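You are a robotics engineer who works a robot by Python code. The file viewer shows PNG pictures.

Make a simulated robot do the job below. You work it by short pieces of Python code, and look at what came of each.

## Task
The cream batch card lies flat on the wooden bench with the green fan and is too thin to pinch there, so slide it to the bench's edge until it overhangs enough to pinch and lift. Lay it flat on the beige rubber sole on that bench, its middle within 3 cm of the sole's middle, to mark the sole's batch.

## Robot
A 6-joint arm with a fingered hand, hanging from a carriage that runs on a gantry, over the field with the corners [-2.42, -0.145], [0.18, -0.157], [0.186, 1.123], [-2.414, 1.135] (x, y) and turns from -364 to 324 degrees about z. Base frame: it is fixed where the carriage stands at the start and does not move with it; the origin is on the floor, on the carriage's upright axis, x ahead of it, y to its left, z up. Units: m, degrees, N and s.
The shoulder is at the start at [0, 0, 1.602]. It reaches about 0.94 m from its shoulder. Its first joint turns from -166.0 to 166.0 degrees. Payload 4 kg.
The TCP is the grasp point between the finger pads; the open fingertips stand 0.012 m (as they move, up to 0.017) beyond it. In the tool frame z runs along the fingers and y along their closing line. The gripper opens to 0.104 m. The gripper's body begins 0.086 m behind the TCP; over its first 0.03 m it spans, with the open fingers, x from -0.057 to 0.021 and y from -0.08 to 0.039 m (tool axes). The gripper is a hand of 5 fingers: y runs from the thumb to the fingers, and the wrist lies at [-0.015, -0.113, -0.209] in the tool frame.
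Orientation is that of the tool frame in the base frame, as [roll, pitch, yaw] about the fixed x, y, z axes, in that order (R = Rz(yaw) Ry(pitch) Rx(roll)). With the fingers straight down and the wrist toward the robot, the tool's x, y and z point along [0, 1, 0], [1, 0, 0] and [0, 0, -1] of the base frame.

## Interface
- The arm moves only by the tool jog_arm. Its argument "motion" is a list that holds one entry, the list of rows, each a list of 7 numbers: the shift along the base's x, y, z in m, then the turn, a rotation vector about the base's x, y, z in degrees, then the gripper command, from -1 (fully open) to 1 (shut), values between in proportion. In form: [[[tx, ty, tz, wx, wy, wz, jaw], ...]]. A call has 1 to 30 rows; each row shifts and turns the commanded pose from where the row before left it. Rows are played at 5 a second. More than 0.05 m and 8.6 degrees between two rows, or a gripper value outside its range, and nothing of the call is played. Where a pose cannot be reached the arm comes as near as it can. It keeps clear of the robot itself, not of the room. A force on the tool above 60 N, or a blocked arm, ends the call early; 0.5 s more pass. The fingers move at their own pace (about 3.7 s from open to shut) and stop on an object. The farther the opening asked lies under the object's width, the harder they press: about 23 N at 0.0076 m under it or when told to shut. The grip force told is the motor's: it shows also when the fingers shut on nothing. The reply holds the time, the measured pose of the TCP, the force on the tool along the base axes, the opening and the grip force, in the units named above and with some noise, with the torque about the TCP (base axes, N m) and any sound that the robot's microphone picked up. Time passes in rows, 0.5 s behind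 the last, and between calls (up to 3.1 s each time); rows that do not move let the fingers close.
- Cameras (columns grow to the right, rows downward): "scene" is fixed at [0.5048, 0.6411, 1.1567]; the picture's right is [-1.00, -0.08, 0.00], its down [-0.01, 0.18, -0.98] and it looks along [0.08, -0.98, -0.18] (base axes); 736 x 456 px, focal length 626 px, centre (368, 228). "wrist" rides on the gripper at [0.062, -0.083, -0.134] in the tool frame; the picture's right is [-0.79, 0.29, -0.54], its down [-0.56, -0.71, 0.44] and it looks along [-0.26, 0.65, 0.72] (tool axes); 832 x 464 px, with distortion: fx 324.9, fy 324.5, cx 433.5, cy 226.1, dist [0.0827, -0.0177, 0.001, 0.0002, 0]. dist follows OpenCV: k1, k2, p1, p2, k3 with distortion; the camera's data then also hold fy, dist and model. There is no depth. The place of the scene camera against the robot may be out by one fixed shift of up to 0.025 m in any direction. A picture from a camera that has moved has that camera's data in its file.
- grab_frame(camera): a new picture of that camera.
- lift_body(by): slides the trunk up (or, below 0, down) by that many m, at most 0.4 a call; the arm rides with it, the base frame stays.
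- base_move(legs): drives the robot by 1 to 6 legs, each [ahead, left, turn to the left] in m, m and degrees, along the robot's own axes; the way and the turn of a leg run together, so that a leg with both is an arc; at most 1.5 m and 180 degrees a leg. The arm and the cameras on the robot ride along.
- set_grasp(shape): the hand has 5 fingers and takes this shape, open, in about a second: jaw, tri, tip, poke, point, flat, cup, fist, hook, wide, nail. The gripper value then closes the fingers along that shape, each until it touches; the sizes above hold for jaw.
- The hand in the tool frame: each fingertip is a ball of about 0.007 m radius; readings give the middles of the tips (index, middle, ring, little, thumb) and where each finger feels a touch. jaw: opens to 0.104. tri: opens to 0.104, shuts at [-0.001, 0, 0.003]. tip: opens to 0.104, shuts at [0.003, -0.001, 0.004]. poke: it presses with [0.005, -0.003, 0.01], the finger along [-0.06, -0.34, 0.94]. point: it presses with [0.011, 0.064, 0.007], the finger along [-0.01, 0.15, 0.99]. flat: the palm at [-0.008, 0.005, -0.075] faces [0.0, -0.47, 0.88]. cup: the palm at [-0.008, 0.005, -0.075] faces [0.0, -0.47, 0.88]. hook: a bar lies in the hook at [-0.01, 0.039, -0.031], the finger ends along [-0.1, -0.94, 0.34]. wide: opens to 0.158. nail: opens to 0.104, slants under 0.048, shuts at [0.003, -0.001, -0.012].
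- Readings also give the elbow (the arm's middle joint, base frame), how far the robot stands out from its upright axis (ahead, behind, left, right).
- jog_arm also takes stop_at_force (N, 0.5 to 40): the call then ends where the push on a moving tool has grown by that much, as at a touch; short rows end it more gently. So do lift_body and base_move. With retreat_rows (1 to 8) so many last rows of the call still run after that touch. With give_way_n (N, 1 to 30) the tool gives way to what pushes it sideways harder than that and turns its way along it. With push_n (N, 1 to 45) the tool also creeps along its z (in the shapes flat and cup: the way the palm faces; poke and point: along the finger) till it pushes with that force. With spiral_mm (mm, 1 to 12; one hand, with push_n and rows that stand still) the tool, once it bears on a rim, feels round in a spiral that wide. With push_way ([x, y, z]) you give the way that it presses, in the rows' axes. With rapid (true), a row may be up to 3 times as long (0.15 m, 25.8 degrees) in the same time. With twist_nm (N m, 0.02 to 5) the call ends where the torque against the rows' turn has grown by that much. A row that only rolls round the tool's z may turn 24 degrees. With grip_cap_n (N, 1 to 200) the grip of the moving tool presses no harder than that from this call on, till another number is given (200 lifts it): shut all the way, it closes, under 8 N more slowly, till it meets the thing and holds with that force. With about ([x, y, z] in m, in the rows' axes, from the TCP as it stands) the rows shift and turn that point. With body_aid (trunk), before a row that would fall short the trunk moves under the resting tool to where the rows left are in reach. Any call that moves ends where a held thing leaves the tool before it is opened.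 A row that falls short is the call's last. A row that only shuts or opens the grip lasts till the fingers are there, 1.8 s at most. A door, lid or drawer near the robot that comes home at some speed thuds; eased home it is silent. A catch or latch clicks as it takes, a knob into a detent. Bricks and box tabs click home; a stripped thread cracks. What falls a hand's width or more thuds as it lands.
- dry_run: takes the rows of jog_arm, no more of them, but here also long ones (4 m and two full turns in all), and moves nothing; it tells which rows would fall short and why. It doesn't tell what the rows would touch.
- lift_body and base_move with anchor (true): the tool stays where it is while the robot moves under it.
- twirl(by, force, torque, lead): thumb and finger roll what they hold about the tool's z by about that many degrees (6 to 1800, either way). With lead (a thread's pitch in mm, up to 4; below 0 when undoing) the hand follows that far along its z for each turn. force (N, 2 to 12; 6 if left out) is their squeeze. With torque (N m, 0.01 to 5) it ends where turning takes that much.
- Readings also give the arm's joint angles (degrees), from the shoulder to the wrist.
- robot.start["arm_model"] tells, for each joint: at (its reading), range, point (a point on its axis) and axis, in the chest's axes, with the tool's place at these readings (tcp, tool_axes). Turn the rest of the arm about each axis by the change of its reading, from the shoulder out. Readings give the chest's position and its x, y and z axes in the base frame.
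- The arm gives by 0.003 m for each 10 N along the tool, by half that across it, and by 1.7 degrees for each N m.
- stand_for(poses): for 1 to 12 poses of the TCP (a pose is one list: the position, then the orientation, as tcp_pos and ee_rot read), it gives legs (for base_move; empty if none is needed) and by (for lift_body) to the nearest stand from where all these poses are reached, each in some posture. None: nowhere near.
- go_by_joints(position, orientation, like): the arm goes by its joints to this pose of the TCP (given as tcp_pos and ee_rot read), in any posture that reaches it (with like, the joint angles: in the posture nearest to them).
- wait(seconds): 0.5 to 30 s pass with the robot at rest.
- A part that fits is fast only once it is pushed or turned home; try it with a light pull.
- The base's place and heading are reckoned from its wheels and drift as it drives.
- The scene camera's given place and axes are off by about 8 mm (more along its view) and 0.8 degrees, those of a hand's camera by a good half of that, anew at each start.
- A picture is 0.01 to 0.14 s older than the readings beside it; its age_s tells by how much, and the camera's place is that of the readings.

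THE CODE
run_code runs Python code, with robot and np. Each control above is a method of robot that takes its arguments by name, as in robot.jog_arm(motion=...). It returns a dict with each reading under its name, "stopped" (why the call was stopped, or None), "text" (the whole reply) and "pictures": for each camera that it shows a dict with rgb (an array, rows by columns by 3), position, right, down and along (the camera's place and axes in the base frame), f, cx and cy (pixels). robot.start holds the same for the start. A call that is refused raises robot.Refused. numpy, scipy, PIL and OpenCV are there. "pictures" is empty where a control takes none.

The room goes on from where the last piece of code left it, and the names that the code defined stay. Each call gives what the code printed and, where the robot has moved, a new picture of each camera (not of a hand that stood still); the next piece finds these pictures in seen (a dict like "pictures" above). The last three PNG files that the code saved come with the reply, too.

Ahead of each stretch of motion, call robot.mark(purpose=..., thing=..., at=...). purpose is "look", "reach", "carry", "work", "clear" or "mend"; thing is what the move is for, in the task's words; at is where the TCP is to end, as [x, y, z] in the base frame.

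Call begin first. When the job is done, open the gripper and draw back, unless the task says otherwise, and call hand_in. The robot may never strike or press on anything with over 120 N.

Request:
begin()

```text
The code runs in /workdir/runs/start0.
time: 0.0
tcp_pos: [0.387, -0.3581, 1.1011]
ee_rot: [180.0, 0.0, 90.0]
contact_force: [-0.9, 0.5, -0.8]
moment: [0.0, -0.04, -0.01]
opening: 0.1035
grip_force: 0.1
shape: jaw
fingertips: [[0.011, 0.0576, 0.0031], [-0.0096, 0.0584, 0.0033], [-0.0314, 0.059, 0.0002], [-0.0556, 0.0547, -0.019], [0.0002, -0.0595, 0.0019]]
joint angles: [63.3, 26.3, 0.0, 78.3, -83.6, -57.2, 24.6]
elbow: [0.09, -0.1771, 1.2819]
trunk travel left (down, up): [-0.552, 0.046]
robot x, y, heading: [0.0006, 0.0009, -0.1]
stands out: [0.464, 0.095, 0.096, 0.457]
chest position: [0.0003, -0.0002, 1.6018]
chest axes: [[1.0, 0.0, 0.0], [0.0, 1.0, 0.0], [0.0, 0.0, 1.0]]
at 0 s; pictures: scene, wrist
```

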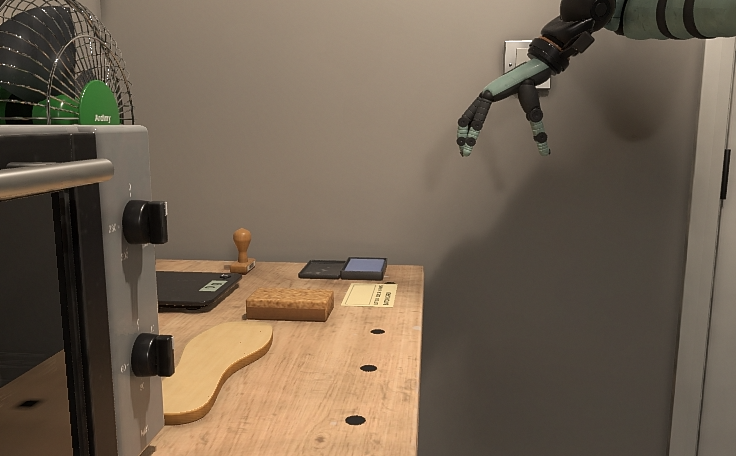

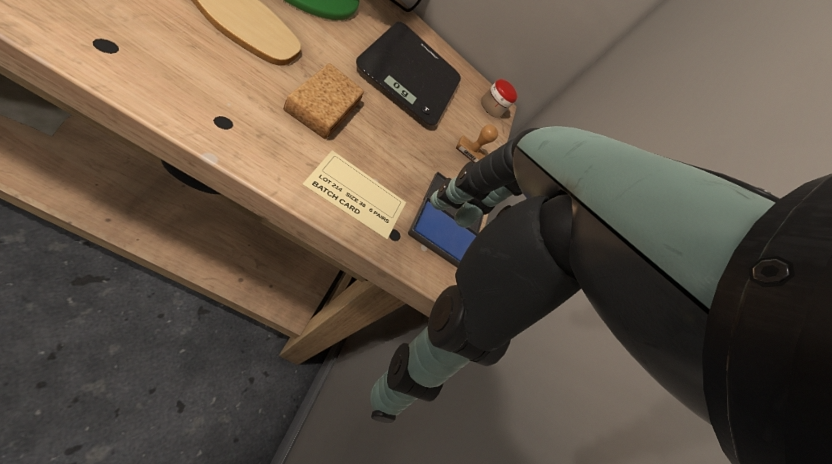

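```python
import numpy as np, cv2, json
from PIL import Image
s=robot.start
for k,v in s.items():
    if k not in('pictures','text'): print(k, v)
for n,p in s['pictures'].items():
    print(n,{k:v for k,v in p.items() if k!='rgb'})
    Image.fromarray(p['rgb']).resize((p['rgb'].shape[1]*2,p['rgb'].shape[0]*2),Image.LANCZOS).save(n+'0.png')
```

```text
stopped None
time 0.0
tcp_pos [0.387, -0.3581, 1.1011]
ee_rot [180.0, 0.0, 90.0]
contact_force [-0.9, 0.5, -0.8]
moment [0.0, -0.04, -0.01]
opening 0.1035
grip_force 0.1
shape jaw
fingertips [[0.011, 0.0576, 0.0031], [-0.0096, 0.0584, 0.0033], [-0.0314, 0.059, 0.0002], [-0.0556, 0.0547, -0.019], [0.0002, -0.0595, 0.0019]]
joint angles [63.3, 26.3, 0.0, 78.3, -83.6, -57.2, 24.6]
elbow [0.09, -0.1771, 1.2819]
trunk travel left (down, up) [-0.552, 0.046]
robot x, y, heading [0.0006, 0.0009, -0.1]
stands out [0.464, 0.095, 0.096, 0.457]
chest position [0.0003, -0.0002, 1.6018]
chest axes [[1.0, 0.0, 0.0], [0.0, 1.0, 0.0], [0.0, 0.0, 1.0]]
arm_model {'at': [63.33, 26.3, 0.0, 78.32, -83.65, -57.23, 24.63], 'range': [[-164.0, 164.0], [-66.0, 124.0], [0.0, 0.0], [2.0, 147.0], [-84.0, 84.0], [-115.0, 115.0], [-172.0, 172.0]], 'point': [[0.0, 0.0, 0.1028], [0.0, 0.0, 0.0], [0.0224, -0.0446, -0.1011], [0.0899, -0.1789, -0.3203], [0.2009, -0.4, -0.2946], [0.2741, -0.3726, -0.2924], [0.3163, -0.3726, -0.3483]], 'axis': [[0.0, 0.0, -1.0], [-0.8936, -0.4489, 0.0], [0.0, 0.0, 0.0], [-0.8936, -0.4489, 0.0], [0.1133, -0.2255, -0.9676], [0.3329, -0.909, 0.2508], [0.602, 0.0001, -0.7985]], 'slides': [False, False, False, False, False, False, False], 'tcp': [0.3876, -0.3576, -0.5016], 'tool_axes': [[0.0, 1.0, 0.0001], [1.0, 0.0, 0.0003], [0.0003, 0.0001, -1.0]]}
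scene {'position': array([0.5048, 0.6411, 1.1567]), 'right': array([-0.9969, -0.0792,  0.    ]), 'down': array([-0.0141,  0.1779, -0.984 ]), 'along': array([ 0.0779, -0.9809, -0.1784]), 'f': 626.4, 'cx': 368.0, 'cy': 228.0, 'age_s': 0.109}
wrist {'position': array([ 0.3036, -0.2967,  1.2348]), 'right': array([ 0.2884, -0.7886,  0.5431]), 'down': array([-0.705 , -0.5586, -0.4369]), 'along': array([ 0.6479, -0.257 , -0.7171]), 'f': 324.9, 'cx': 433.5, 'cy': 226.1, 'fy': 324.5, 'dist': array([ 0.0827, -0.0177,  0.001 ,  0.0002,  0.    ]), 'model': 'radial', 'age_s': 0.126}
at 0 s; pictures: scene0.png, wrist0.png
```

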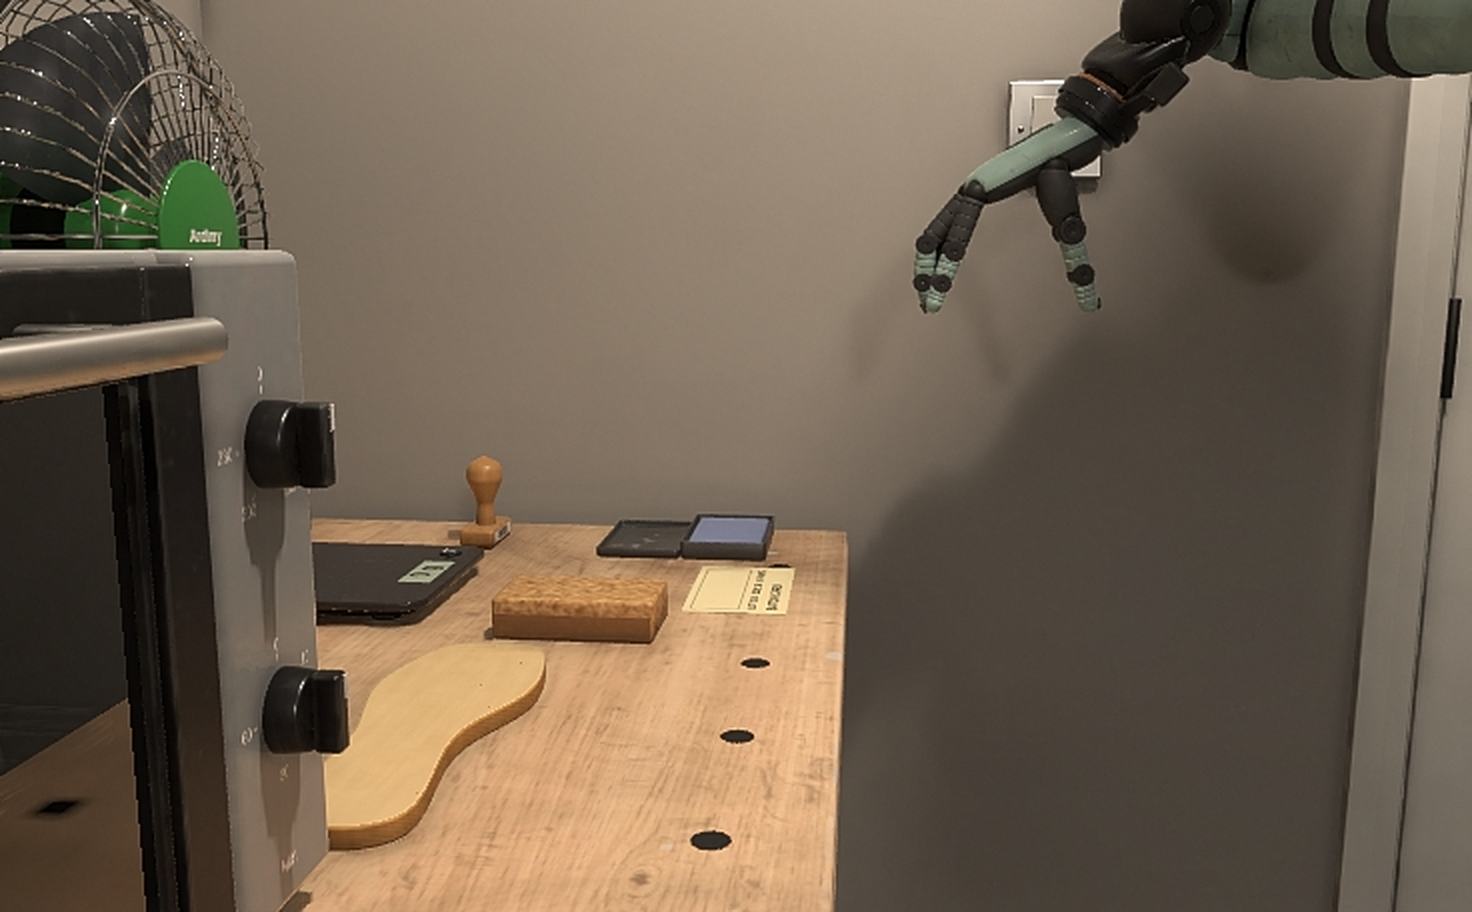

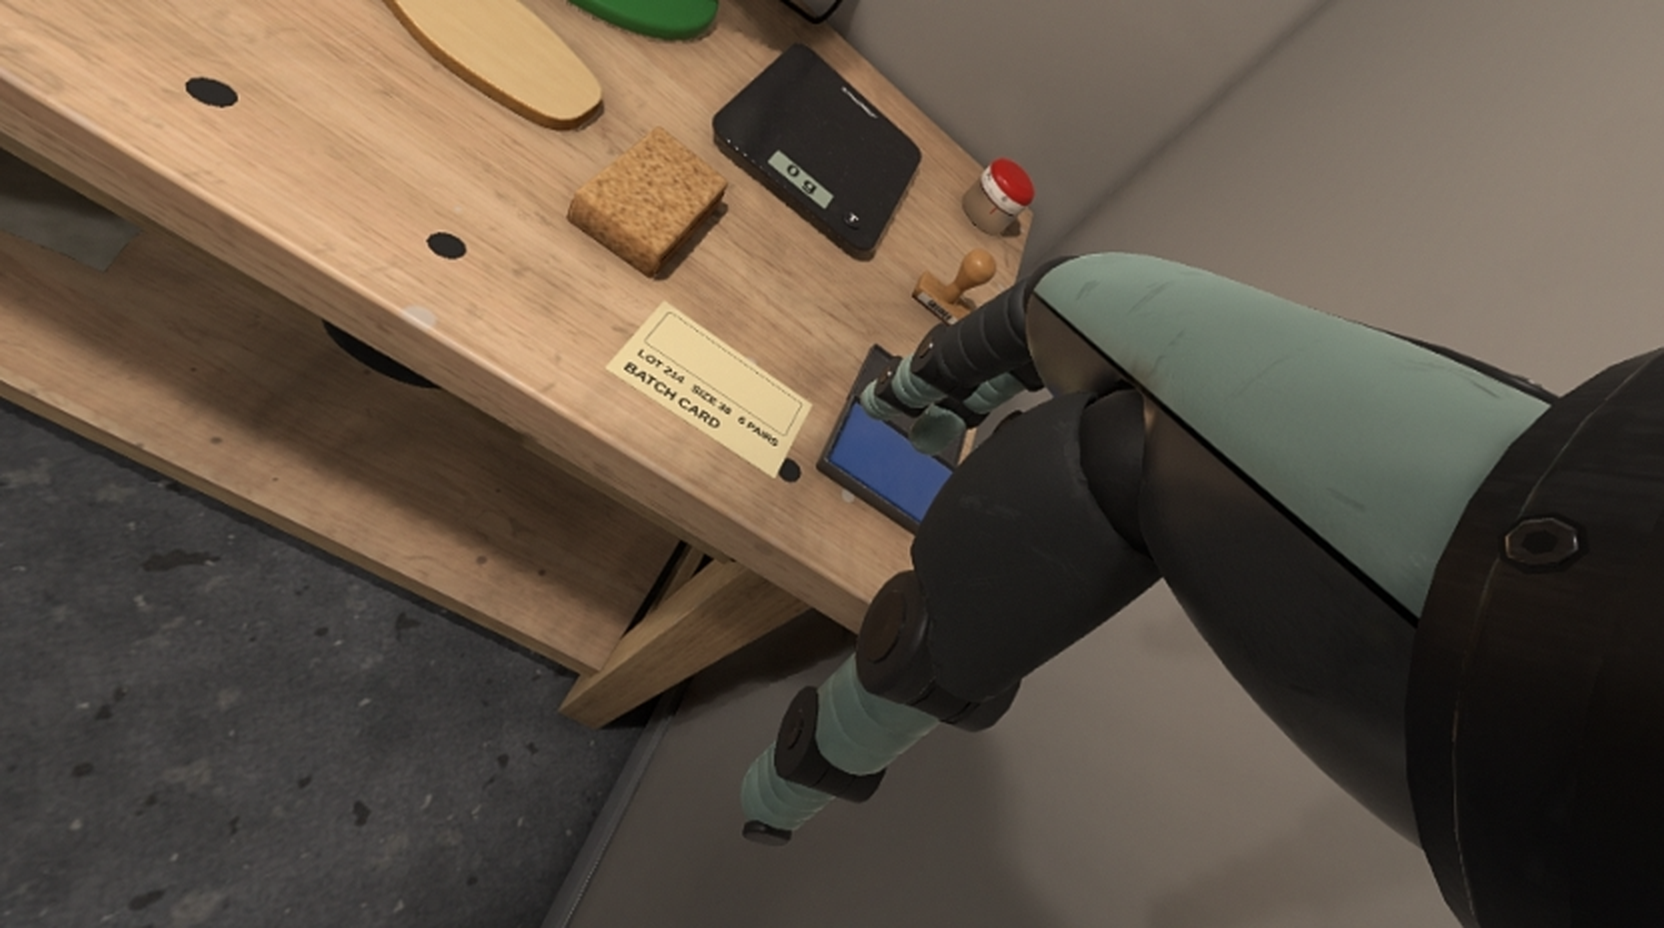

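```python
from scipy.spatial.transform import Rotation as Rot
def ray(p,u,v):
    if 'dist' in p:
        K=np.array([[p['f'],0,p['cx']],[0,p['fy'],p['cy']],[0,0,1]])
        x,y=cv2.undistortPoints(np.array([[[u,v]]],float),K,np.array(p['dist']))[0,0]
    else:
        x=(u-p['cx'])/p['f'];y=(v-p['cy'])/p['f']
    d=np.array(p['right'])*x+np.array(p['down'])*y+np.array(p['along'])
    return np.array(p['position']),d/np.linalg.norm(d)
def proj(p,X):
    X=np.array(X,float)-p['position']
    c=np.array([X@p['right'],X@p['down'],X@p['along']])
    if 'dist' in p:
        K=np.array([[p['f'],0,p['cx']],[0,p['fy'],p['cy']],[0,0,1]])
        return cv2.projectPoints(c.reshape(1,1,3),np.zeros(3),np.zeros(3),K,np.array(p['dist']))[0].ravel()
    return np.array([p['cx']+p['f']*c[0]/c[2],p['cy']+p['f']*c[1]/c[2]])
def onz(p,u,v,z):
    o,d=ray(p,u,v); return o+d*(z-o[2])/d[2]
def tri(rs):
    A=np.zeros((3,3));b=np.zeros(3)
    for o,d in rs:
        M=np.eye(3)-np.outer(d,d);A+=M;b+=M@o
    X=np.linalg.solve(A,b)
    return X,[float(np.linalg.norm(np.cross(X-o,d))) for o,d in rs]
def crop(p,x0,y0,x1,y1,k,name):
    im=Image.fromarray(p['rgb'][y0:y1,x0:x1]).resize(((x1-x0)*k,(y1-y0)*k),Image.BICUBIC); im.save(name)
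np.set_printoptions(precision=4,suppress=True)
S0=s['pictures']['scene'];W0=s['pictures']['wrist']
crop(S0,290,245,440,345,8,'a.png')
crop(W0,270,130,450,270,7,'b.png')
crop(S0,430,0,640,170,6,'c.png')
```

```text
at 0 s; pictures: a.png, b.png, c.png
```

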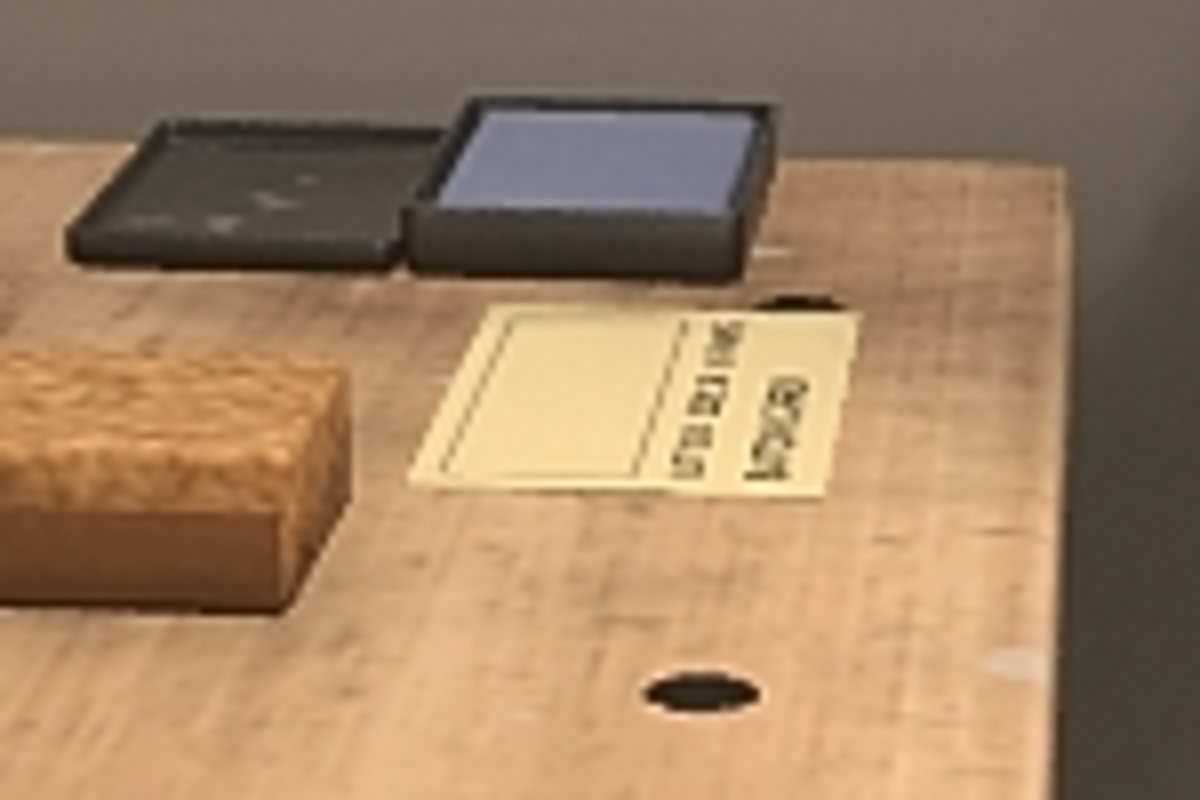

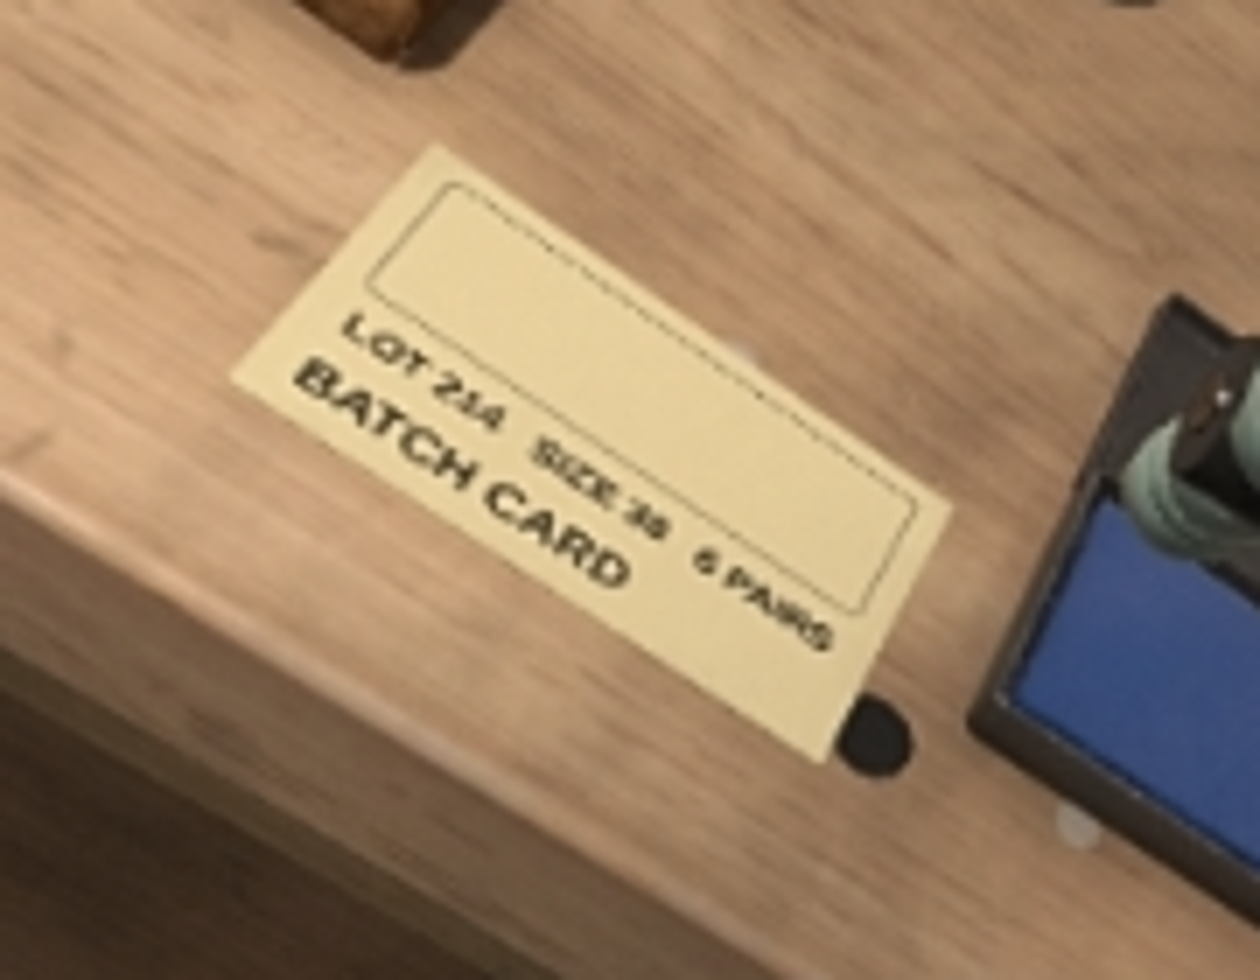

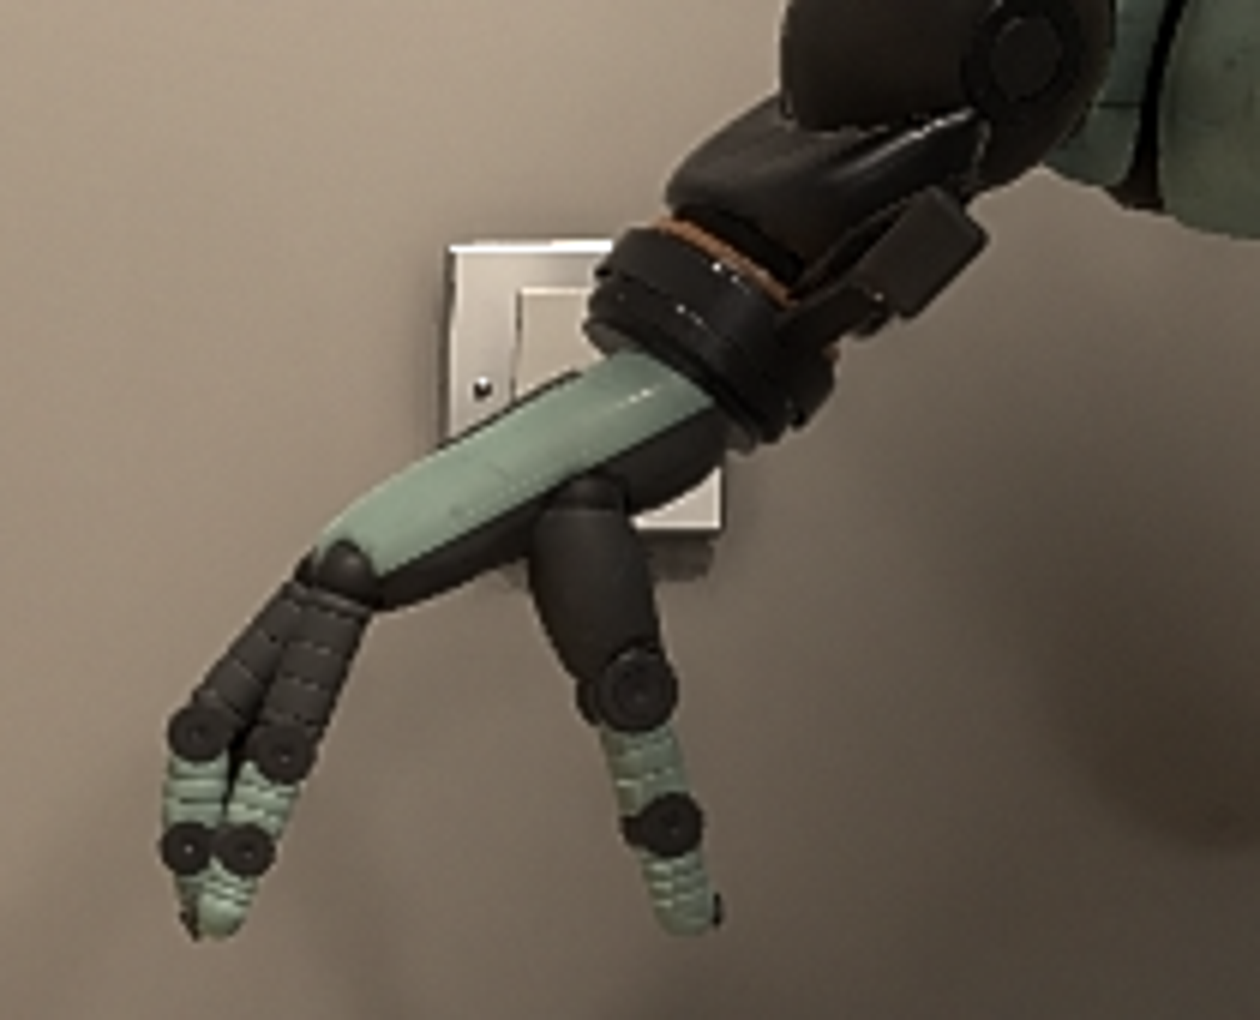

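```python
def cs(x,y,x0,y0,k): return (x0+x/k-0.5,y0+y/k-0.5)
pairs={'c_nearL':(cs(822,497,290,245,8),cs(230,377,270,130,7)),
'c_farL':(cs(407,484,290,245,8),cs(436,143,270,130,7)),
'c_farR':(cs(495,305,290,245,8),cs(955,507,270,130,7)),
'c_nearR':(cs(862,313,290,245,8),cs(824,767,270,130,7)),
'h1':(cs(702,692,290,245,8),cs(446,245,0,0,2)),
'h2':(cs(737,736,0,0,2),cs(211,92,0,0,2)),
'spot':(cs(1020,663,290,245,8),cs(419,318,0,0,2)),
'stamp':(cs(484,472,0,0,2),cs(979,266,0,0,2)),
}
for k,(a,b) in pairs.items():
    print(k,*tri([ray(S0,*a),ray(W0,*b)]))
R0=Rot.from_euler('xyz',s['ee_rot'],degrees=True).as_matrix()
for t in s['fingertips']:
    X=np.array(s['tcp_pos'])+R0@t
    print(X,(proj(S0,X)+0.5-[430,0])*6,(proj(W0,X)+.5)*2)
```

```text
c_nearL [ 0.5453 -0.2442  0.8832] [0.007335176781207505, 0.007335176781207487]
c_farL [ 0.6201 -0.2442  0.8832] [0.0055508035821512395, 0.005550803582151414]
c_farR [ 0.6175 -0.366   0.8854] [0.0068949331176434165, 0.006894933117643646]
c_nearR [ 0.5426 -0.3665  0.8855] [0.00825480241433592, 0.00825480241433594]
h1 [ 0.5594 -0.1397  0.8813] [0.005739972979448997, 0.005739972979448707]
h2 [ 0.5613 -0.0218  0.8794] [0.0045978398779978075, 0.004597839877997743]
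spot [ 0.509  -0.1604  0.8807] [0.0069913668321287025, 0.006991366832128695]
stamp [ 0.8158 -0.4284  0.9473] [0.0021127756737542875, 0.0021127756737546167]
[ 0.4446 -0.3471  1.098 ] [163.974  919.3051] [887.6327 416.3724]
[ 0.4454 -0.3677  1.0978] [156.2513 915.3823] [938.1812 451.7948]
[ 0.446  -0.3895  1.1009] [149.6343 899.0875] [995.6624 483.7649]
[ 0.4417 -0.4137  1.1201] [162.1344 824.2691] [1095.1615  512.1377]
[ 0.3275 -0.3579  1.0992] [615.945  914.3014] [771.7357 851.871 ]
at 0 s; pictures: none, as the robot has not moved
```

```python
def projN(p,X):
    X=np.array(X,float).reshape(-1,3)-p['position']
    c=np.stack([X@p['right'],X@p['down'],X@p['along']],1)
    x=c[:,0]/c[:,2];y=c[:,1]/c[:,2]
    if 'dist' in p:
        k1,k2,p1,p2,k3=p['dist'];r2=x*x+y*y
        f=1+k1*r2+k2*r2*r2
        xd=x*f+2*p1*x*y+p2*(r2+2*x*x);yd=y*f+p1*(r2+2*y*y)+2*p2*x*y
        uv=np.stack([p['cx']+p['f']*xd,p['cy']+p['fy']*yd],1)
        uv[r2>3.5]=-1000
    else:
        uv=np.stack([p['cx']+p['f']*x,p['cy']+p['f']*y],1)
    uv[c[:,2]<=0]=-1000
    return uv
def topview(p,z,xr,yr,res=0.001,grid=0.05):
    xs=np.arange(xr[1],xr[0],-res);ys=np.arange(yr[1],yr[0],-res)
    Y,X=np.meshgrid(ys,xs)
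    uv=projN(p,np.stack([X,Y,np.full_like(X,z)],-1)).reshape(X.shape+(2,)).astype(np.float32)
    im=cv2.remap(p['rgb'],uv[...,0],uv[...,1],cv2.INTER_CUBIC).copy()
    if grid:
        for x in np.arange(np.ceil(xr[0]/grid)*grid,xr[1],grid):
            r=int(round((xr[1]-x)/res));
            if r<im.shape[0]: im[r,::3]=(0,255,255);cv2.putText(im,'%.2f'%x,(2,r-2),0,0.4,(0,255,255))
        for y in np.arange(np.ceil(yr[0]/grid)*grid,yr[1],grid):
            c=int(round((yr[1]-y)/res));
            if c<im.shape[1]: im[::3,c]=(0,255,255);cv2.putText(im,'%.2f'%y,(c+2,12),0,0.4,(0,255,255))
    return im
S0c=dict(S0);S0c['position']=S0['position']+[0.017,0,0]
Image.fromarray(topview(S0c,0.882,(0.45,1.0),(-0.6,0.45),0.0008)).save('a.png')
Image.fromarray(topview(W0,0.882,(0.45,1.2),(-0.6,0.45),0.0008)).save('b.png')
crop(W0,350,170,530,440,4,'c.png')
```

```text
at 0 s; pictures: a.png, b.png, c.png
```

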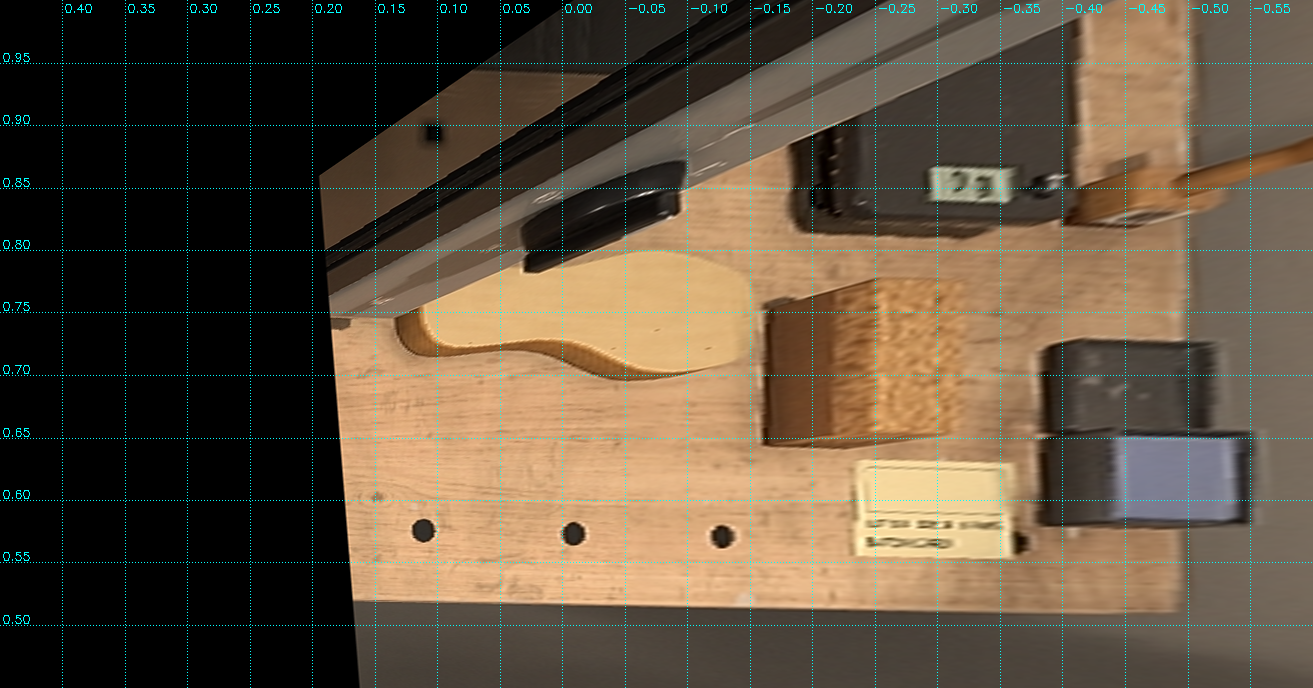

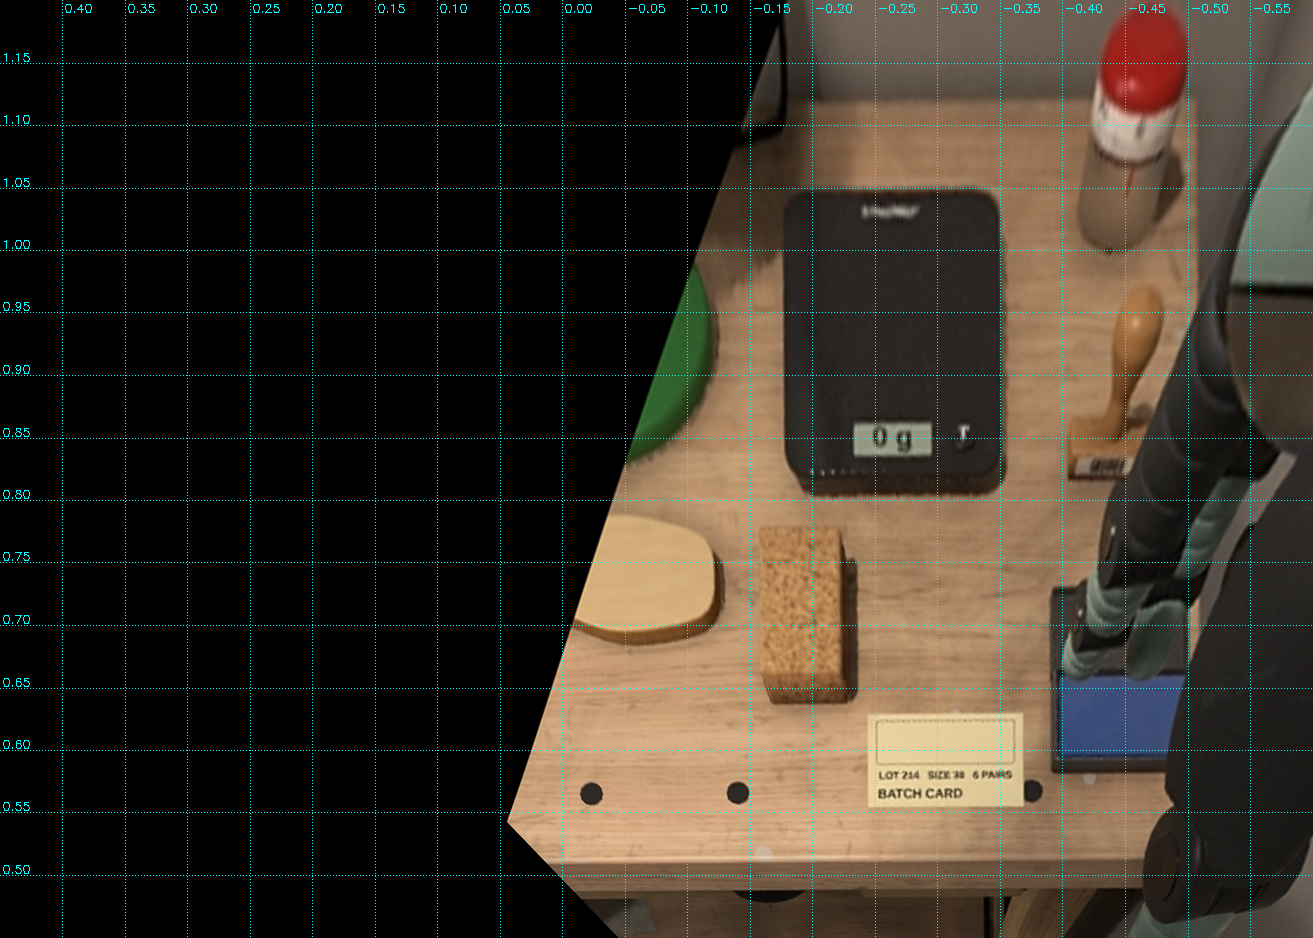

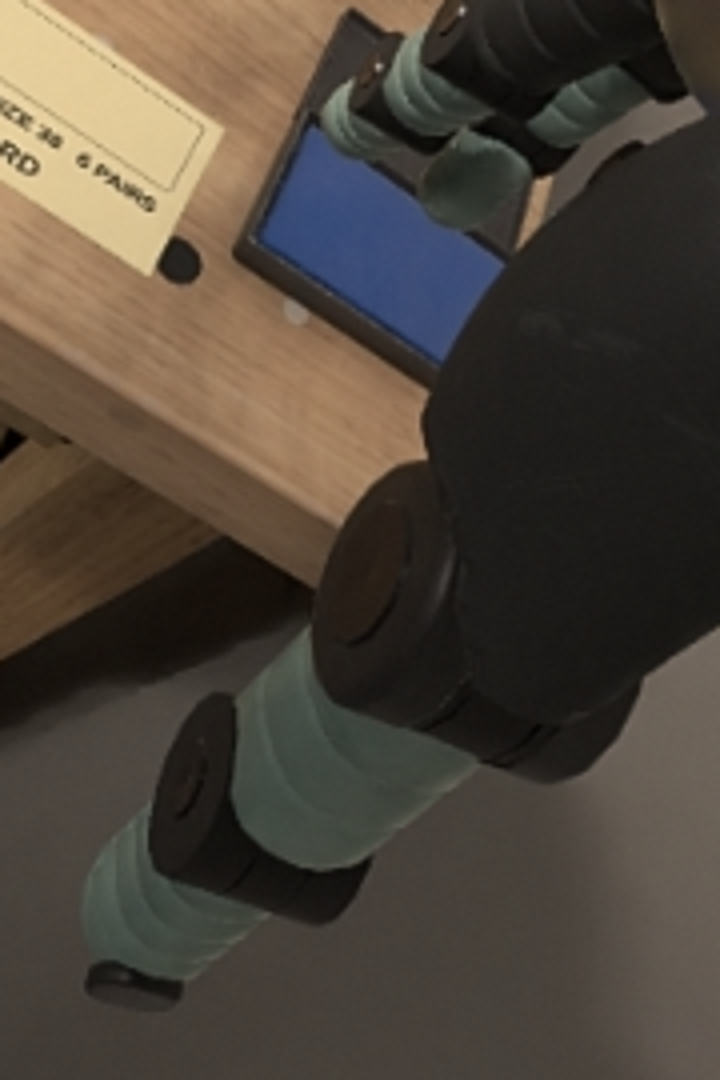

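```python
from scipy.optimize import least_squares
AM=s['arm_model']
q0=np.array(AM['at']);PT=np.array(AM['point']);AX=np.array(AM['axis']);RG=np.array(AM['range'])
TA=np.array(AM['tool_axes']).T
def fk(q):
    R=np.eye(3);t=np.zeros(3);pts=[]
    for i in range(7):
        pts.append(R@PT[i]+t)
        if i==2: continue
        Ri=Rot.from_rotvec(AX[i]/np.linalg.norm(AX[i])*np.radians(q[i]-q0[i])).as_matrix()
        t=t+R@(PT[i]-Ri@PT[i]);R=R@Ri
    return R@AM['tcp']+t,R@TA,np.array(pts)
IDX=[0,1,3,4,5,6]
def ik(p,R,chest,qi):
    def f(x):
        q=np.zeros(7);q[IDX]=x
        a,b,_=fk(q)
        return np.r_[(a+chest-p)*100,Rot.from_matrix(b@R.T).as_rotvec()*20]
    r=least_squares(f,np.clip(np.array(qi)[IDX],RG[IDX,0]+.01,RG[IDX,1]-.01),bounds=(RG[IDX,0],RG[IDX,1]))
    q=np.zeros(7);q[IDX]=r.x
    return q,np.linalg.norm(r.fun)
def Rth(th,yaw=0):
    # tool z points ahead and down by th degrees, fingers above, thumb below
    return Rot.from_euler('z',yaw,degrees=True).as_matrix()@Rot.from_euler('y',th-90,degrees=True).as_matrix()@np.array([[0,1,0],[1,0,0],[0,0,-1.]])
print(Rth(0))
poses=[('slide0',[0.555,-0.306,0.875],70),('slide1',[0.485,-0.306,0.875],70),('mid',[0.46,-0.30,0.88],40),('pre',[0.46,-0.30,0.88],5),('pinch',[0.49,-0.30,0.88],5),('lift',[0.49,-0.28,0.96],15),('over',[0.72,0,0.98],45),('place',[0.72,0,0.93],45)]
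for ch in [(0,0,1.6),(0,0,1.35),(0,0,1.25),(0,0,1.2),(0,-0.14,1.2),(-0.1,-0.14,1.2),(-0.1,-0.14,1.3),(-0.15,-0.14,1.2),(-0.1,0,1.2)]:
    print(ch);q=q0
    for n,p,th in poses:
        q,e=ik(np.array(p),Rth(th),np.array(ch),q)
        print('  ',n,np.round(q),round(e,2),'elbow',np.round(fk(q)[2][3]+ch,2))
```

```text
[[ 0.  0.  1.]
 [ 1.  0.  0.]
 [ 0.  1. -0.]]
(0, 0, 1.6)
   slide0 [ 41.  35.   0.  13. -26.   1. -27.] 4.91 elbow [ 0.19 -0.16  1.31]
   slide1 [ 50.  32.   0.  13. -35.  -0. -34.] 2.48 elbow [ 0.15 -0.18  1.3 ]
   mid [ 57.  24.   0.  16. -49.  19. -41.] 7.06 elbow [ 0.1  -0.16  1.27]
   pre [ 53.  17.   0.  21. -47.  42. -33.] 15.44 elbow [ 0.09 -0.11  1.25]
   pinch [ 47.  18.   0.  20. -39.  46. -27.] 15.65 elbow [ 0.1  -0.11  1.26]
   lift [ 54.  20.   0.  21. -58.  36. -38.] 8.76 elbow [ 0.1  -0.13  1.26]
   over [ 2. 37.  0. 12. -1. 28. -1.] 3.08 elbow [ 0.26 -0.01  1.32]
   place [ 1. 36.  0. 12. -0. 26. -1.] 6.38 elbow [ 0.25 -0.01  1.32]
(0, 0, 1.35)
   slide0 [ 48.  25.   0.  73. -52. -38.   8.] 0.0 elbow [ 0.13 -0.14  1.03]
   slide1 [ 55.  19.   0.  84. -64. -40.  14.] 0.0 elbow [ 0.09 -0.13  1.01]
   mid [ 65.  11.   0.  75. -65.  -1.  -4.] 0.0 elbow [ 0.05 -0.1   0.99]
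   pre [ 64.  24.   0.  27. -83.  39. -42.] 3.5 elbow [ 0.08 -0.17  1.02]
   pinch [ 59.  25.   0.  27. -77.  41. -39.] 3.78 elbow [ 0.1  -0.16  1.02]
   lift [ 59.  12.   0.  68. -63.  27. -10.] 0.0 elbow [ 0.06 -0.1   0.99]
   over [  2.  21.   0.  82.  -2. -21.   0.] 0.0 elbow [ 0.17 -0.01  1.01]
   place [  2.  20.   0.  74.  -2. -12.   0.] 0.0 elbow [ 0.17 -0.01  1.01]
(0, 0, 1.25)
   slide0 [ 49.  31.   0.  85. -68. -47.  29.] 0.0 elbow [ 0.15 -0.17  0.95]
   slide1 [ 56.  26.   0.  96. -81. -45.  38.] 0.0 elbow [ 0.11 -0.17  0.93]
   mid [ 65.  10.   0.  96. -67. -10.  15.] 0.0 elbow [ 0.04 -0.09  0.89]
   pre [ 63.  17.   0.  55. -75.  38. -21.] 0.0 elbow [ 0.07 -0.13  0.9 ]
   pinch [ 60.  21.   0.  49. -73.  40. -23.] 0.0 elbow [ 0.09 -0.15  0.91]
   lift [ 58.   9.   0.  93. -55.  16.  10.] 0.0 elbow [ 0.05 -0.08  0.88]
   over [  2.  25.   0.  94.  -3. -37.   1.] 0.0 elbow [ 0.19 -0.01  0.92]
   place [  2.  22.   0.  89.  -2. -29.   1.] 0.0 elbow [ 0.18 -0.01  0.92]
(0, 0, 1.2)
   slide0 [ 49.  36.   0.  88. -77. -49.  40.] 0.0 elbow [ 0.16 -0.19  0.92]
   slide1 [ 56.  28.   0. 101. -84. -45.  46.] 1.41 elbow [ 0.12 -0.17  0.89]
   mid [ 65.  13.   0. 103. -69. -13.  24.] 0.0 elbow [ 0.05 -0.11  0.84]
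   pre [ 63.  12.   0.  75. -65.  34.  -4.] 0.0 elbow [ 0.05 -0.1   0.84]
   pinch [ 59.  15.   0.  71. -61.  34.  -5.] 0.0 elbow [ 0.07 -0.11  0.85]
   lift [ 58.  10.   0. 101. -53.  10.  18.] 0.0 elbow [ 0.05 -0.08  0.84]
   over [  2.  28.   0.  99.  -3. -44.   2.] 0.0 elbow [ 0.21 -0.01  0.89]
   place [  2.  25.   0.  94.  -3. -37.   1.] 0.0 elbow [ 0.19 -0.01  0.87]
(0, -0.14, 1.2)
   slide0 [ 36.  26.   0. 108. -78. -60.  54.] 0.0 elbow [ 0.16 -0.26  0.88]
   slide1 [ 43.  17.   0. 122. -84. -55.  58.] 1.45 elbow [ 0.11 -0.24  0.85]
   mid [ 51.  -5.   0. 123. -55. -20.  23.] 0.0 elbow [ 0.   -0.14  0.82]
   pre [ 47.  -7.   0.  97. -47.  32.   0.] 0.0 elbow [-0.   -0.14  0.82]
   pinch [ 42.  -3.   0.  93. -42.  32.   0.] 0.0 elbow [ 0.01 -0.15  0.82]
   lift [ 40.  -6.   0. 118. -37.   4.  14.] 0.0 elbow [-0.   -0.14  0.82]
   over [-18.  31.   0.  94.  24. -41. -13.] 0.0 elbow [ 0.21 -0.07  0.9 ]
   place [-17.  27.   0.  90.  21. -34. -10.] 0.0 elbow [ 0.2  -0.08  0.88]
(-0.1, -0.14, 1.2)
   slide0 [ 27.  33.   0.  90. -49. -59.  29.] 0.0 elbow [ 0.11 -0.25  0.9 ]
   slide1 [ 33.  27.   0. 103. -69. -60.  46.] 0.0 elbow [ 0.07 -0.25  0.88]
   mid [ 36.   6.   0. 110. -40. -23.  16.] 0.0 elbow [-0.04 -0.18  0.83]
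   pre [ 34.   5.   0.  84. -34.  33.  -1.] 0.0 elbow [-0.04 -0.18  0.83]
   pinch [ 31.   9.   0.  78. -32.  34.  -1.] 0.0 elbow [-0.02 -0.19  0.84]
   lift [ 28.   6.   0. 104. -26.   4.   9.] 0.0 elbow [-0.03 -0.18  0.83]
   over [-14.  45.   0.  67.  16. -29.  -6.] 0.0 elbow [ 0.18 -0.07  0.96]
   place [-14.  43.   0.  62.  15. -22.  -4.] 0.0 elbow [ 0.18 -0.07  0.95]
(-0.1, -0.14, 1.3)
   slide0 [ 25.  26.   0.  81. -32. -48.  11.] 0.0 elbow [ 0.08 -0.23  0.98]
   slide1 [ 31.  17.   0.  95. -43. -51.  18.] 0.0 elbow [ 0.03 -0.22  0.95]
   mid [ 35.   3.   0.  94. -36.  -9.   4.] 0.0 elbow [-0.05 -0.17  0.93]
   pre [ 36.  14.   0.  50. -52.  50. -24.] 0.0 elbow [ 0.   -0.22  0.95]
   pinch [ 34.  21.   0.  38. -54.  54. -29.] 0.0 elbow [ 0.04 -0.24  0.96]
   lift [ 29.   5.   0.  87. -28.  20.   1.] 0.0 elbow [-0.04 -0.18  0.93]
   over [-14.  42.   0.  54.  14. -15.  -2.] 0.0 elbow [ 0.17 -0.07  1.05]
   place [-14.  43.   0.  44.  14.  -5.   1.] 0.0 elbow [ 0.18 -0.07  1.05]
(-0.15, -0.14, 1.2)
   slide0 [ 24.  38.   0.  78. -37. -56.  19.] 0.0 elbow [ 0.09 -0.25  0.93]
   slide1 [ 29.  31.   0.  94. -54. -60.  33.] 0.0 elbow [ 0.05 -0.25  0.9 ]
   mid [ 31.  12.   0. 102. -34. -23.  13.] 0.0 elbow [-0.05 -0.2   0.84]
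   pre [ 29.  12.   0.  74. -30.  35.  -2.] 0.0 elbow [-0.05 -0.2   0.84]
   pinch [ 27.  17.   0.  68. -29.  37.  -3.] 0.0 elbow [-0.02 -0.21  0.85]
   lift [ 25.  13.   0.  95. -23.   6.   7.] 0.0 elbow [-0.04 -0.19  0.84]
   over [-13.  55.   0.  47.  13. -20.  -3.] 0.0 elbow [ 0.17 -0.07  1.02]
   place [-13.  55.   0.  38.  13. -11.  -1.] 0.0 elbow [ 0.17 -0.07  1.02]
(-0.1, 0, 1.2)
   slide0 [ 40.  44.   0.  69. -55. -48.  22.] 0.0 elbow [ 0.12 -0.19  0.96]
   slide1 [ 46.  38.   0.  83. -70. -50.  35.] 0.0 elbow [ 0.08 -0.19  0.93]
   mid [ 52.  20.   0.  91. -55. -15.  17.] 0.0 elbow [ 0.   -0.13  0.86]
   pre [ 51.  23.   0.  58. -56.  37.  -9.] 0.0 elbow [ 0.01 -0.14  0.87]
   pinch [ 48.  27.   0.  50. -55.  40. -12.] 0.0 elbow [ 0.04 -0.15  0.88]
   lift [ 46.  19.   0.  87. -43.  11.  12.] 0.0 elbow [ 0.01 -0.11  0.86]
   over [  2.  42.   0.  72.  -2. -32.   1.] 0.0 elbow [ 0.18 -0.01  0.95]
   place [  2.  40.   0.  67.  -2. -25.   1.] 0.0 elbow [ 0.17 -0.01  0.94]
at 0 s; pictures: none, as the robot has not moved
```

```python
poses=[('hov1',[0.54,-0.306,0.98],70),('hov2',[0.54,-0.306,0.95],70),('slide0',[0.545,-0.306,0.872],70),('slide1',[0.474,-0.306,0.872],70),('mid',[0.47,-0.30,0.88],40),('pre',[0.47,-0.30,0.88],8),('pinch',[0.495,-0.30,0.88],8),('lift',[0.49,-0.28,0.96],15),('over',[0.72,0,0.98],45),('place',[0.72,0,0.93],45)]
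for ch in [(0,0,1.6),(0,0,1.3),(0,0,1.28),(0,0,1.26)]:
    print(ch);q=q0
    for n,p,th in poses[:2] if ch[2]>1.5 else poses:
        q,e=ik(np.array(p),Rth(th),np.array(ch),q)
        print('  ',n,np.round(q),round(e,2),'elbow',np.round(fk(q)[2][3]+ch,2),np.round(fk(q)[2][4]+ch,2))
def rows_through(P,Rs,J):
    rows=[]
    for i in range(1,len(P)):
        rv=np.degrees(Rot.from_matrix(Rs[i]@Rs[i-1].T).as_rotvec())
        rows.append([float(v) for v in list(np.array(P[i])-P[i-1])+list(rv)+[J[i]]])
    return rows
def line(p0,R0,p1,R1,n,j0,j1=None,ease=True):
    j1=j0 if j1 is None else j1
    t=np.linspace(0,1,n+1);u=(1-np.cos(np.pi*t))/2 if ease else t
    rv=Rot.from_matrix(R1@R0.T).as_rotvec()
    return rows_through([np.array(p0)+(np.array(p1)-p0)*a for a in u],[Rot.from_rotvec(rv*a).as_matrix()@R0 for a in u],[j0+(j1-j0)*a for a in t])
def RR(r): return Rot.from_euler('xyz',r['ee_rot'],degrees=True).as_matrix()
rows=line(s['tcp_pos'],R0,[0.535,-0.306,0.95],Rth(70),10,-1)
print(robot.dry_run(motion=[rows])['text'])
```

```text
(0, 0, 1.6)
   hov1 [ 48.  28.   0.  39. -40. -17. -17.] 0.0 elbow [ 0.14 -0.16  1.29] [ 0.29 -0.31  1.16]
   hov2 [ 47.  39.   0.  12. -38.  -4. -28.] 0.07 elbow [ 0.18 -0.19  1.33] [ 0.29 -0.32  1.15]
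(0, 0, 1.3)
   hov1 [ 51.  35.   0.  91. -81. -49.  44.] 0.0 elbow [ 0.16 -0.19  1.01] [ 0.3  -0.36  1.13]
   hov2 [ 51.  32.   0.  89. -75. -48.  37.] 0.0 elbow [ 0.15 -0.18  1.  ] [ 0.29 -0.36  1.1 ]
   slide0 [ 49.  26.   0.  81. -61. -43.  18.] 0.0 elbow [ 0.13 -0.15  0.98] [ 0.29 -0.34  1.02]
   slide1 [ 57.  21.   0.  92. -73. -43.  26.] 0.0 elbow [ 0.09 -0.14  0.96] [ 0.22 -0.34  1.02]
   mid [ 63.  10.   0.  85. -64.  -6.   5.] 0.0 elbow [ 0.05 -0.09  0.94] [ 0.16 -0.32  0.92]
   pre [ 63.  26.   0.  30. -84.  38. -39.] 0.63 elbow [ 0.09 -0.18  0.98] [ 0.17 -0.34  0.81]
   pinch [ 60.  28.   0.  27. -81.  40. -39.] 0.9 elbow [ 0.11 -0.18  0.99] [ 0.2  -0.34  0.81]
   lift [ 59.   9.   0.  82. -58.  21.   1.] 0.0 elbow [ 0.05 -0.08  0.94] [ 0.18 -0.29  0.9 ]
   over [  2.  22.   0.  89.  -2. -29.   1.] 0.0 elbow [ 0.18 -0.01  0.97] [ 0.42 -0.02  1.02]
   place [  2.  21.   0.  82.  -2. -21.   0.] 0.0 elbow [ 0.17 -0.01  0.96] [ 0.42 -0.02  0.98]
(0, 0, 1.28)
   hov1 [ 51.  37.   0.  92. -84. -49.  49.] 0.17 elbow [ 0.16 -0.2   1.  ] [ 0.3  -0.36  1.13]
   hov2 [ 51.  34.   0.  91. -79. -49.  42.] 0.0 elbow [ 0.15 -0.19  0.99] [ 0.29 -0.36  1.1 ]
   slide0 [ 49.  28.   0.  83. -64. -45.  23.] 0.0 elbow [ 0.13 -0.16  0.96] [ 0.29 -0.34  1.02]
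   slide1 [ 57.  22.   0.  94. -77. -44.  31.] 0.0 elbow [ 0.1  -0.15  0.95] [ 0.22 -0.35  1.02]
   mid [ 63.  10.   0.  89. -64.  -7.   9.] 0.0 elbow [ 0.05 -0.09  0.92] [ 0.16 -0.32  0.92]
   pre [ 63.  22.   0.  41. -80.  38. -30.] 0.0 elbow [ 0.08 -0.16  0.95] [ 0.17 -0.34  0.8 ]
   pinch [ 60.  29.   0.  28. -82.  40. -39.] 0.04 elbow [ 0.11 -0.19  0.97] [ 0.2  -0.35  0.8 ]
   lift [ 58.   9.   0.  86. -57.  19.   5.] 0.0 elbow [ 0.05 -0.08  0.91] [ 0.18 -0.29  0.9 ]
   over [  2.  23.   0.  91.  -3. -32.   1.] 0.0 elbow [ 0.18 -0.01  0.95] [ 0.42 -0.02  1.02]
   place [  2.  21.   0.  85.  -2. -24.   1.] 0.0 elbow [ 0.17 -0.01  0.94] [ 0.42 -0.02  0.98]
(0, 0, 1.26)
   hov1 [ 51.  38.   0.  94. -84. -49.  50.] 0.94 elbow [ 0.16 -0.2   0.99] [ 0.3  -0.36  1.12]
   hov2 [ 51.  36.   0.  92. -83. -49.  47.] 0.0 elbow [ 0.16 -0.2   0.98] [ 0.3  -0.36  1.1 ]
   slide0 [ 50.  29.   0.  85. -67. -46.  27.] 0.0 elbow [ 0.14 -0.16  0.95] [ 0.29 -0.35  1.02]
   slide1 [ 58.  24.   0.  96. -81. -44.  36.] 0.0 elbow [ 0.1  -0.16  0.93] [ 0.22 -0.35  1.02]
   mid [ 63.  11.   0.  93. -65.  -9.  12.] 0.0 elbow [ 0.05 -0.1   0.9 ] [ 0.16 -0.32  0.92]
   pre [ 63.  17.   0.  56. -73.  36. -19.] 0.0 elbow [ 0.07 -0.13  0.91] [ 0.17 -0.33  0.8 ]
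   pinch [ 59.  20.   0.  51. -71.  37. -20.] 0.0 elbow [ 0.08 -0.14  0.92] [ 0.2  -0.33  0.81]
   lift [ 58.   9.   0.  91. -55.  17.   8.] 0.0 elbow [ 0.05 -0.08  0.89] [ 0.18 -0.29  0.9 ]
   over [  2.  24.   0.  93.  -3. -35.   1.] 0.0 elbow [ 0.19 -0.01  0.93] [ 0.42 -0.02  1.01]
   place [  2.  22.   0.  88.  -2. -28.   1.] 0.0 elbow [ 0.17 -0.01  0.92] [ 0.42 -0.02  0.97]
every row is in reach
fingertips at the last pose, as now bent (base frame): [[0.591, -0.294, 0.967], [0.592, -0.315, 0.966], [0.591, -0.336, 0.97], [0.581, -0.36, 0.985], [0.481, -0.305, 0.928]]
at 0 s; pictures: scene, wrist
```

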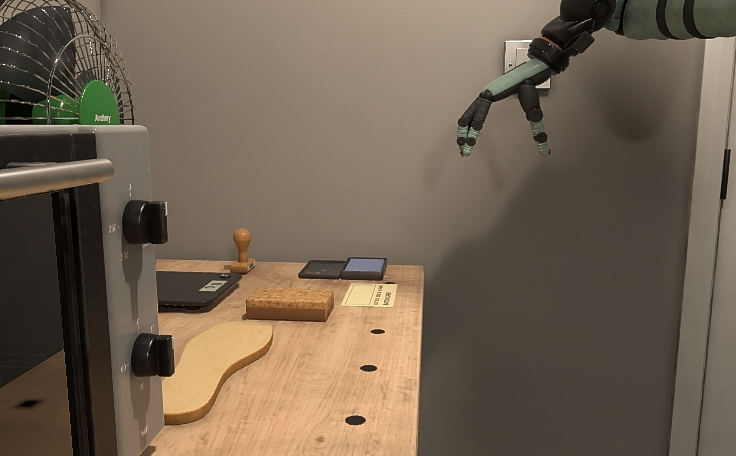

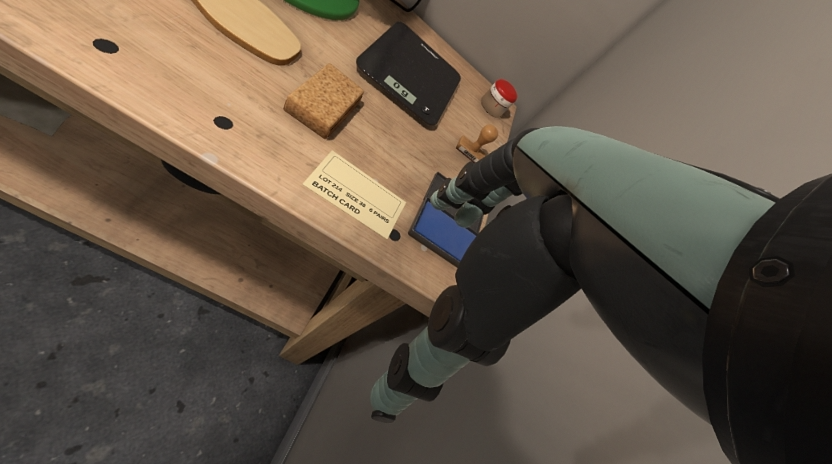

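```python
LOG=[(s,s['pictures'])]
def show(r):
    for k in ['stopped','time','tcp_pos','ee_rot','contact_force','moment','opening','grip_force','fingertips','joint angles','chest position']:
        print(k,r.get(k))
    for k in r:
        if k not in s: print('*',k,r[k])
robot.mark(purpose='reach',thing='cream batch card',at=[0.54,-0.306,0.92])
r=robot.set_grasp(shape='tri');print(r['fingertips'])
rows=line(s['tcp_pos'],R0,[0.538,-0.306,1.03],Rth(70),8,-1)
r=robot.jog_arm(motion=[rows]);show(r)
LOG.append((r,r['pictures']))
```

```text
[[0.011, 0.0576, 0.0031], [-0.0096, 0.0584, 0.0033], [-0.0259, -0.0079, -0.05], [-0.0428, -0.011, -0.0543], [0.0002, -0.0595, 0.0019]]
stopped None
time 3.0
tcp_pos [0.5394, -0.3044, 1.0297]
ee_rot [160.1, -0.1, 90.2]
contact_force [0.0, -0.5, -0.2]
moment [-0.01, 0.0, 0.01]
opening 0.1038
grip_force 0.0
fingertips [[0.011, 0.0576, 0.0031], [-0.0096, 0.0584, 0.0033], [-0.0261, -0.0071, -0.0558], [-0.0421, -0.0094, -0.0619], [-0.0003, -0.0602, 0.0017]]
joint angles [48.0, 24.2, 0.0, 56.2, -44.3, -26.5, -7.8]
chest position [0.0003, -0.0002, 1.6018]
* joints allow a turn about the tool's z of [140.0, -20.0]
at 3 s; pictures: scene, wrist
```

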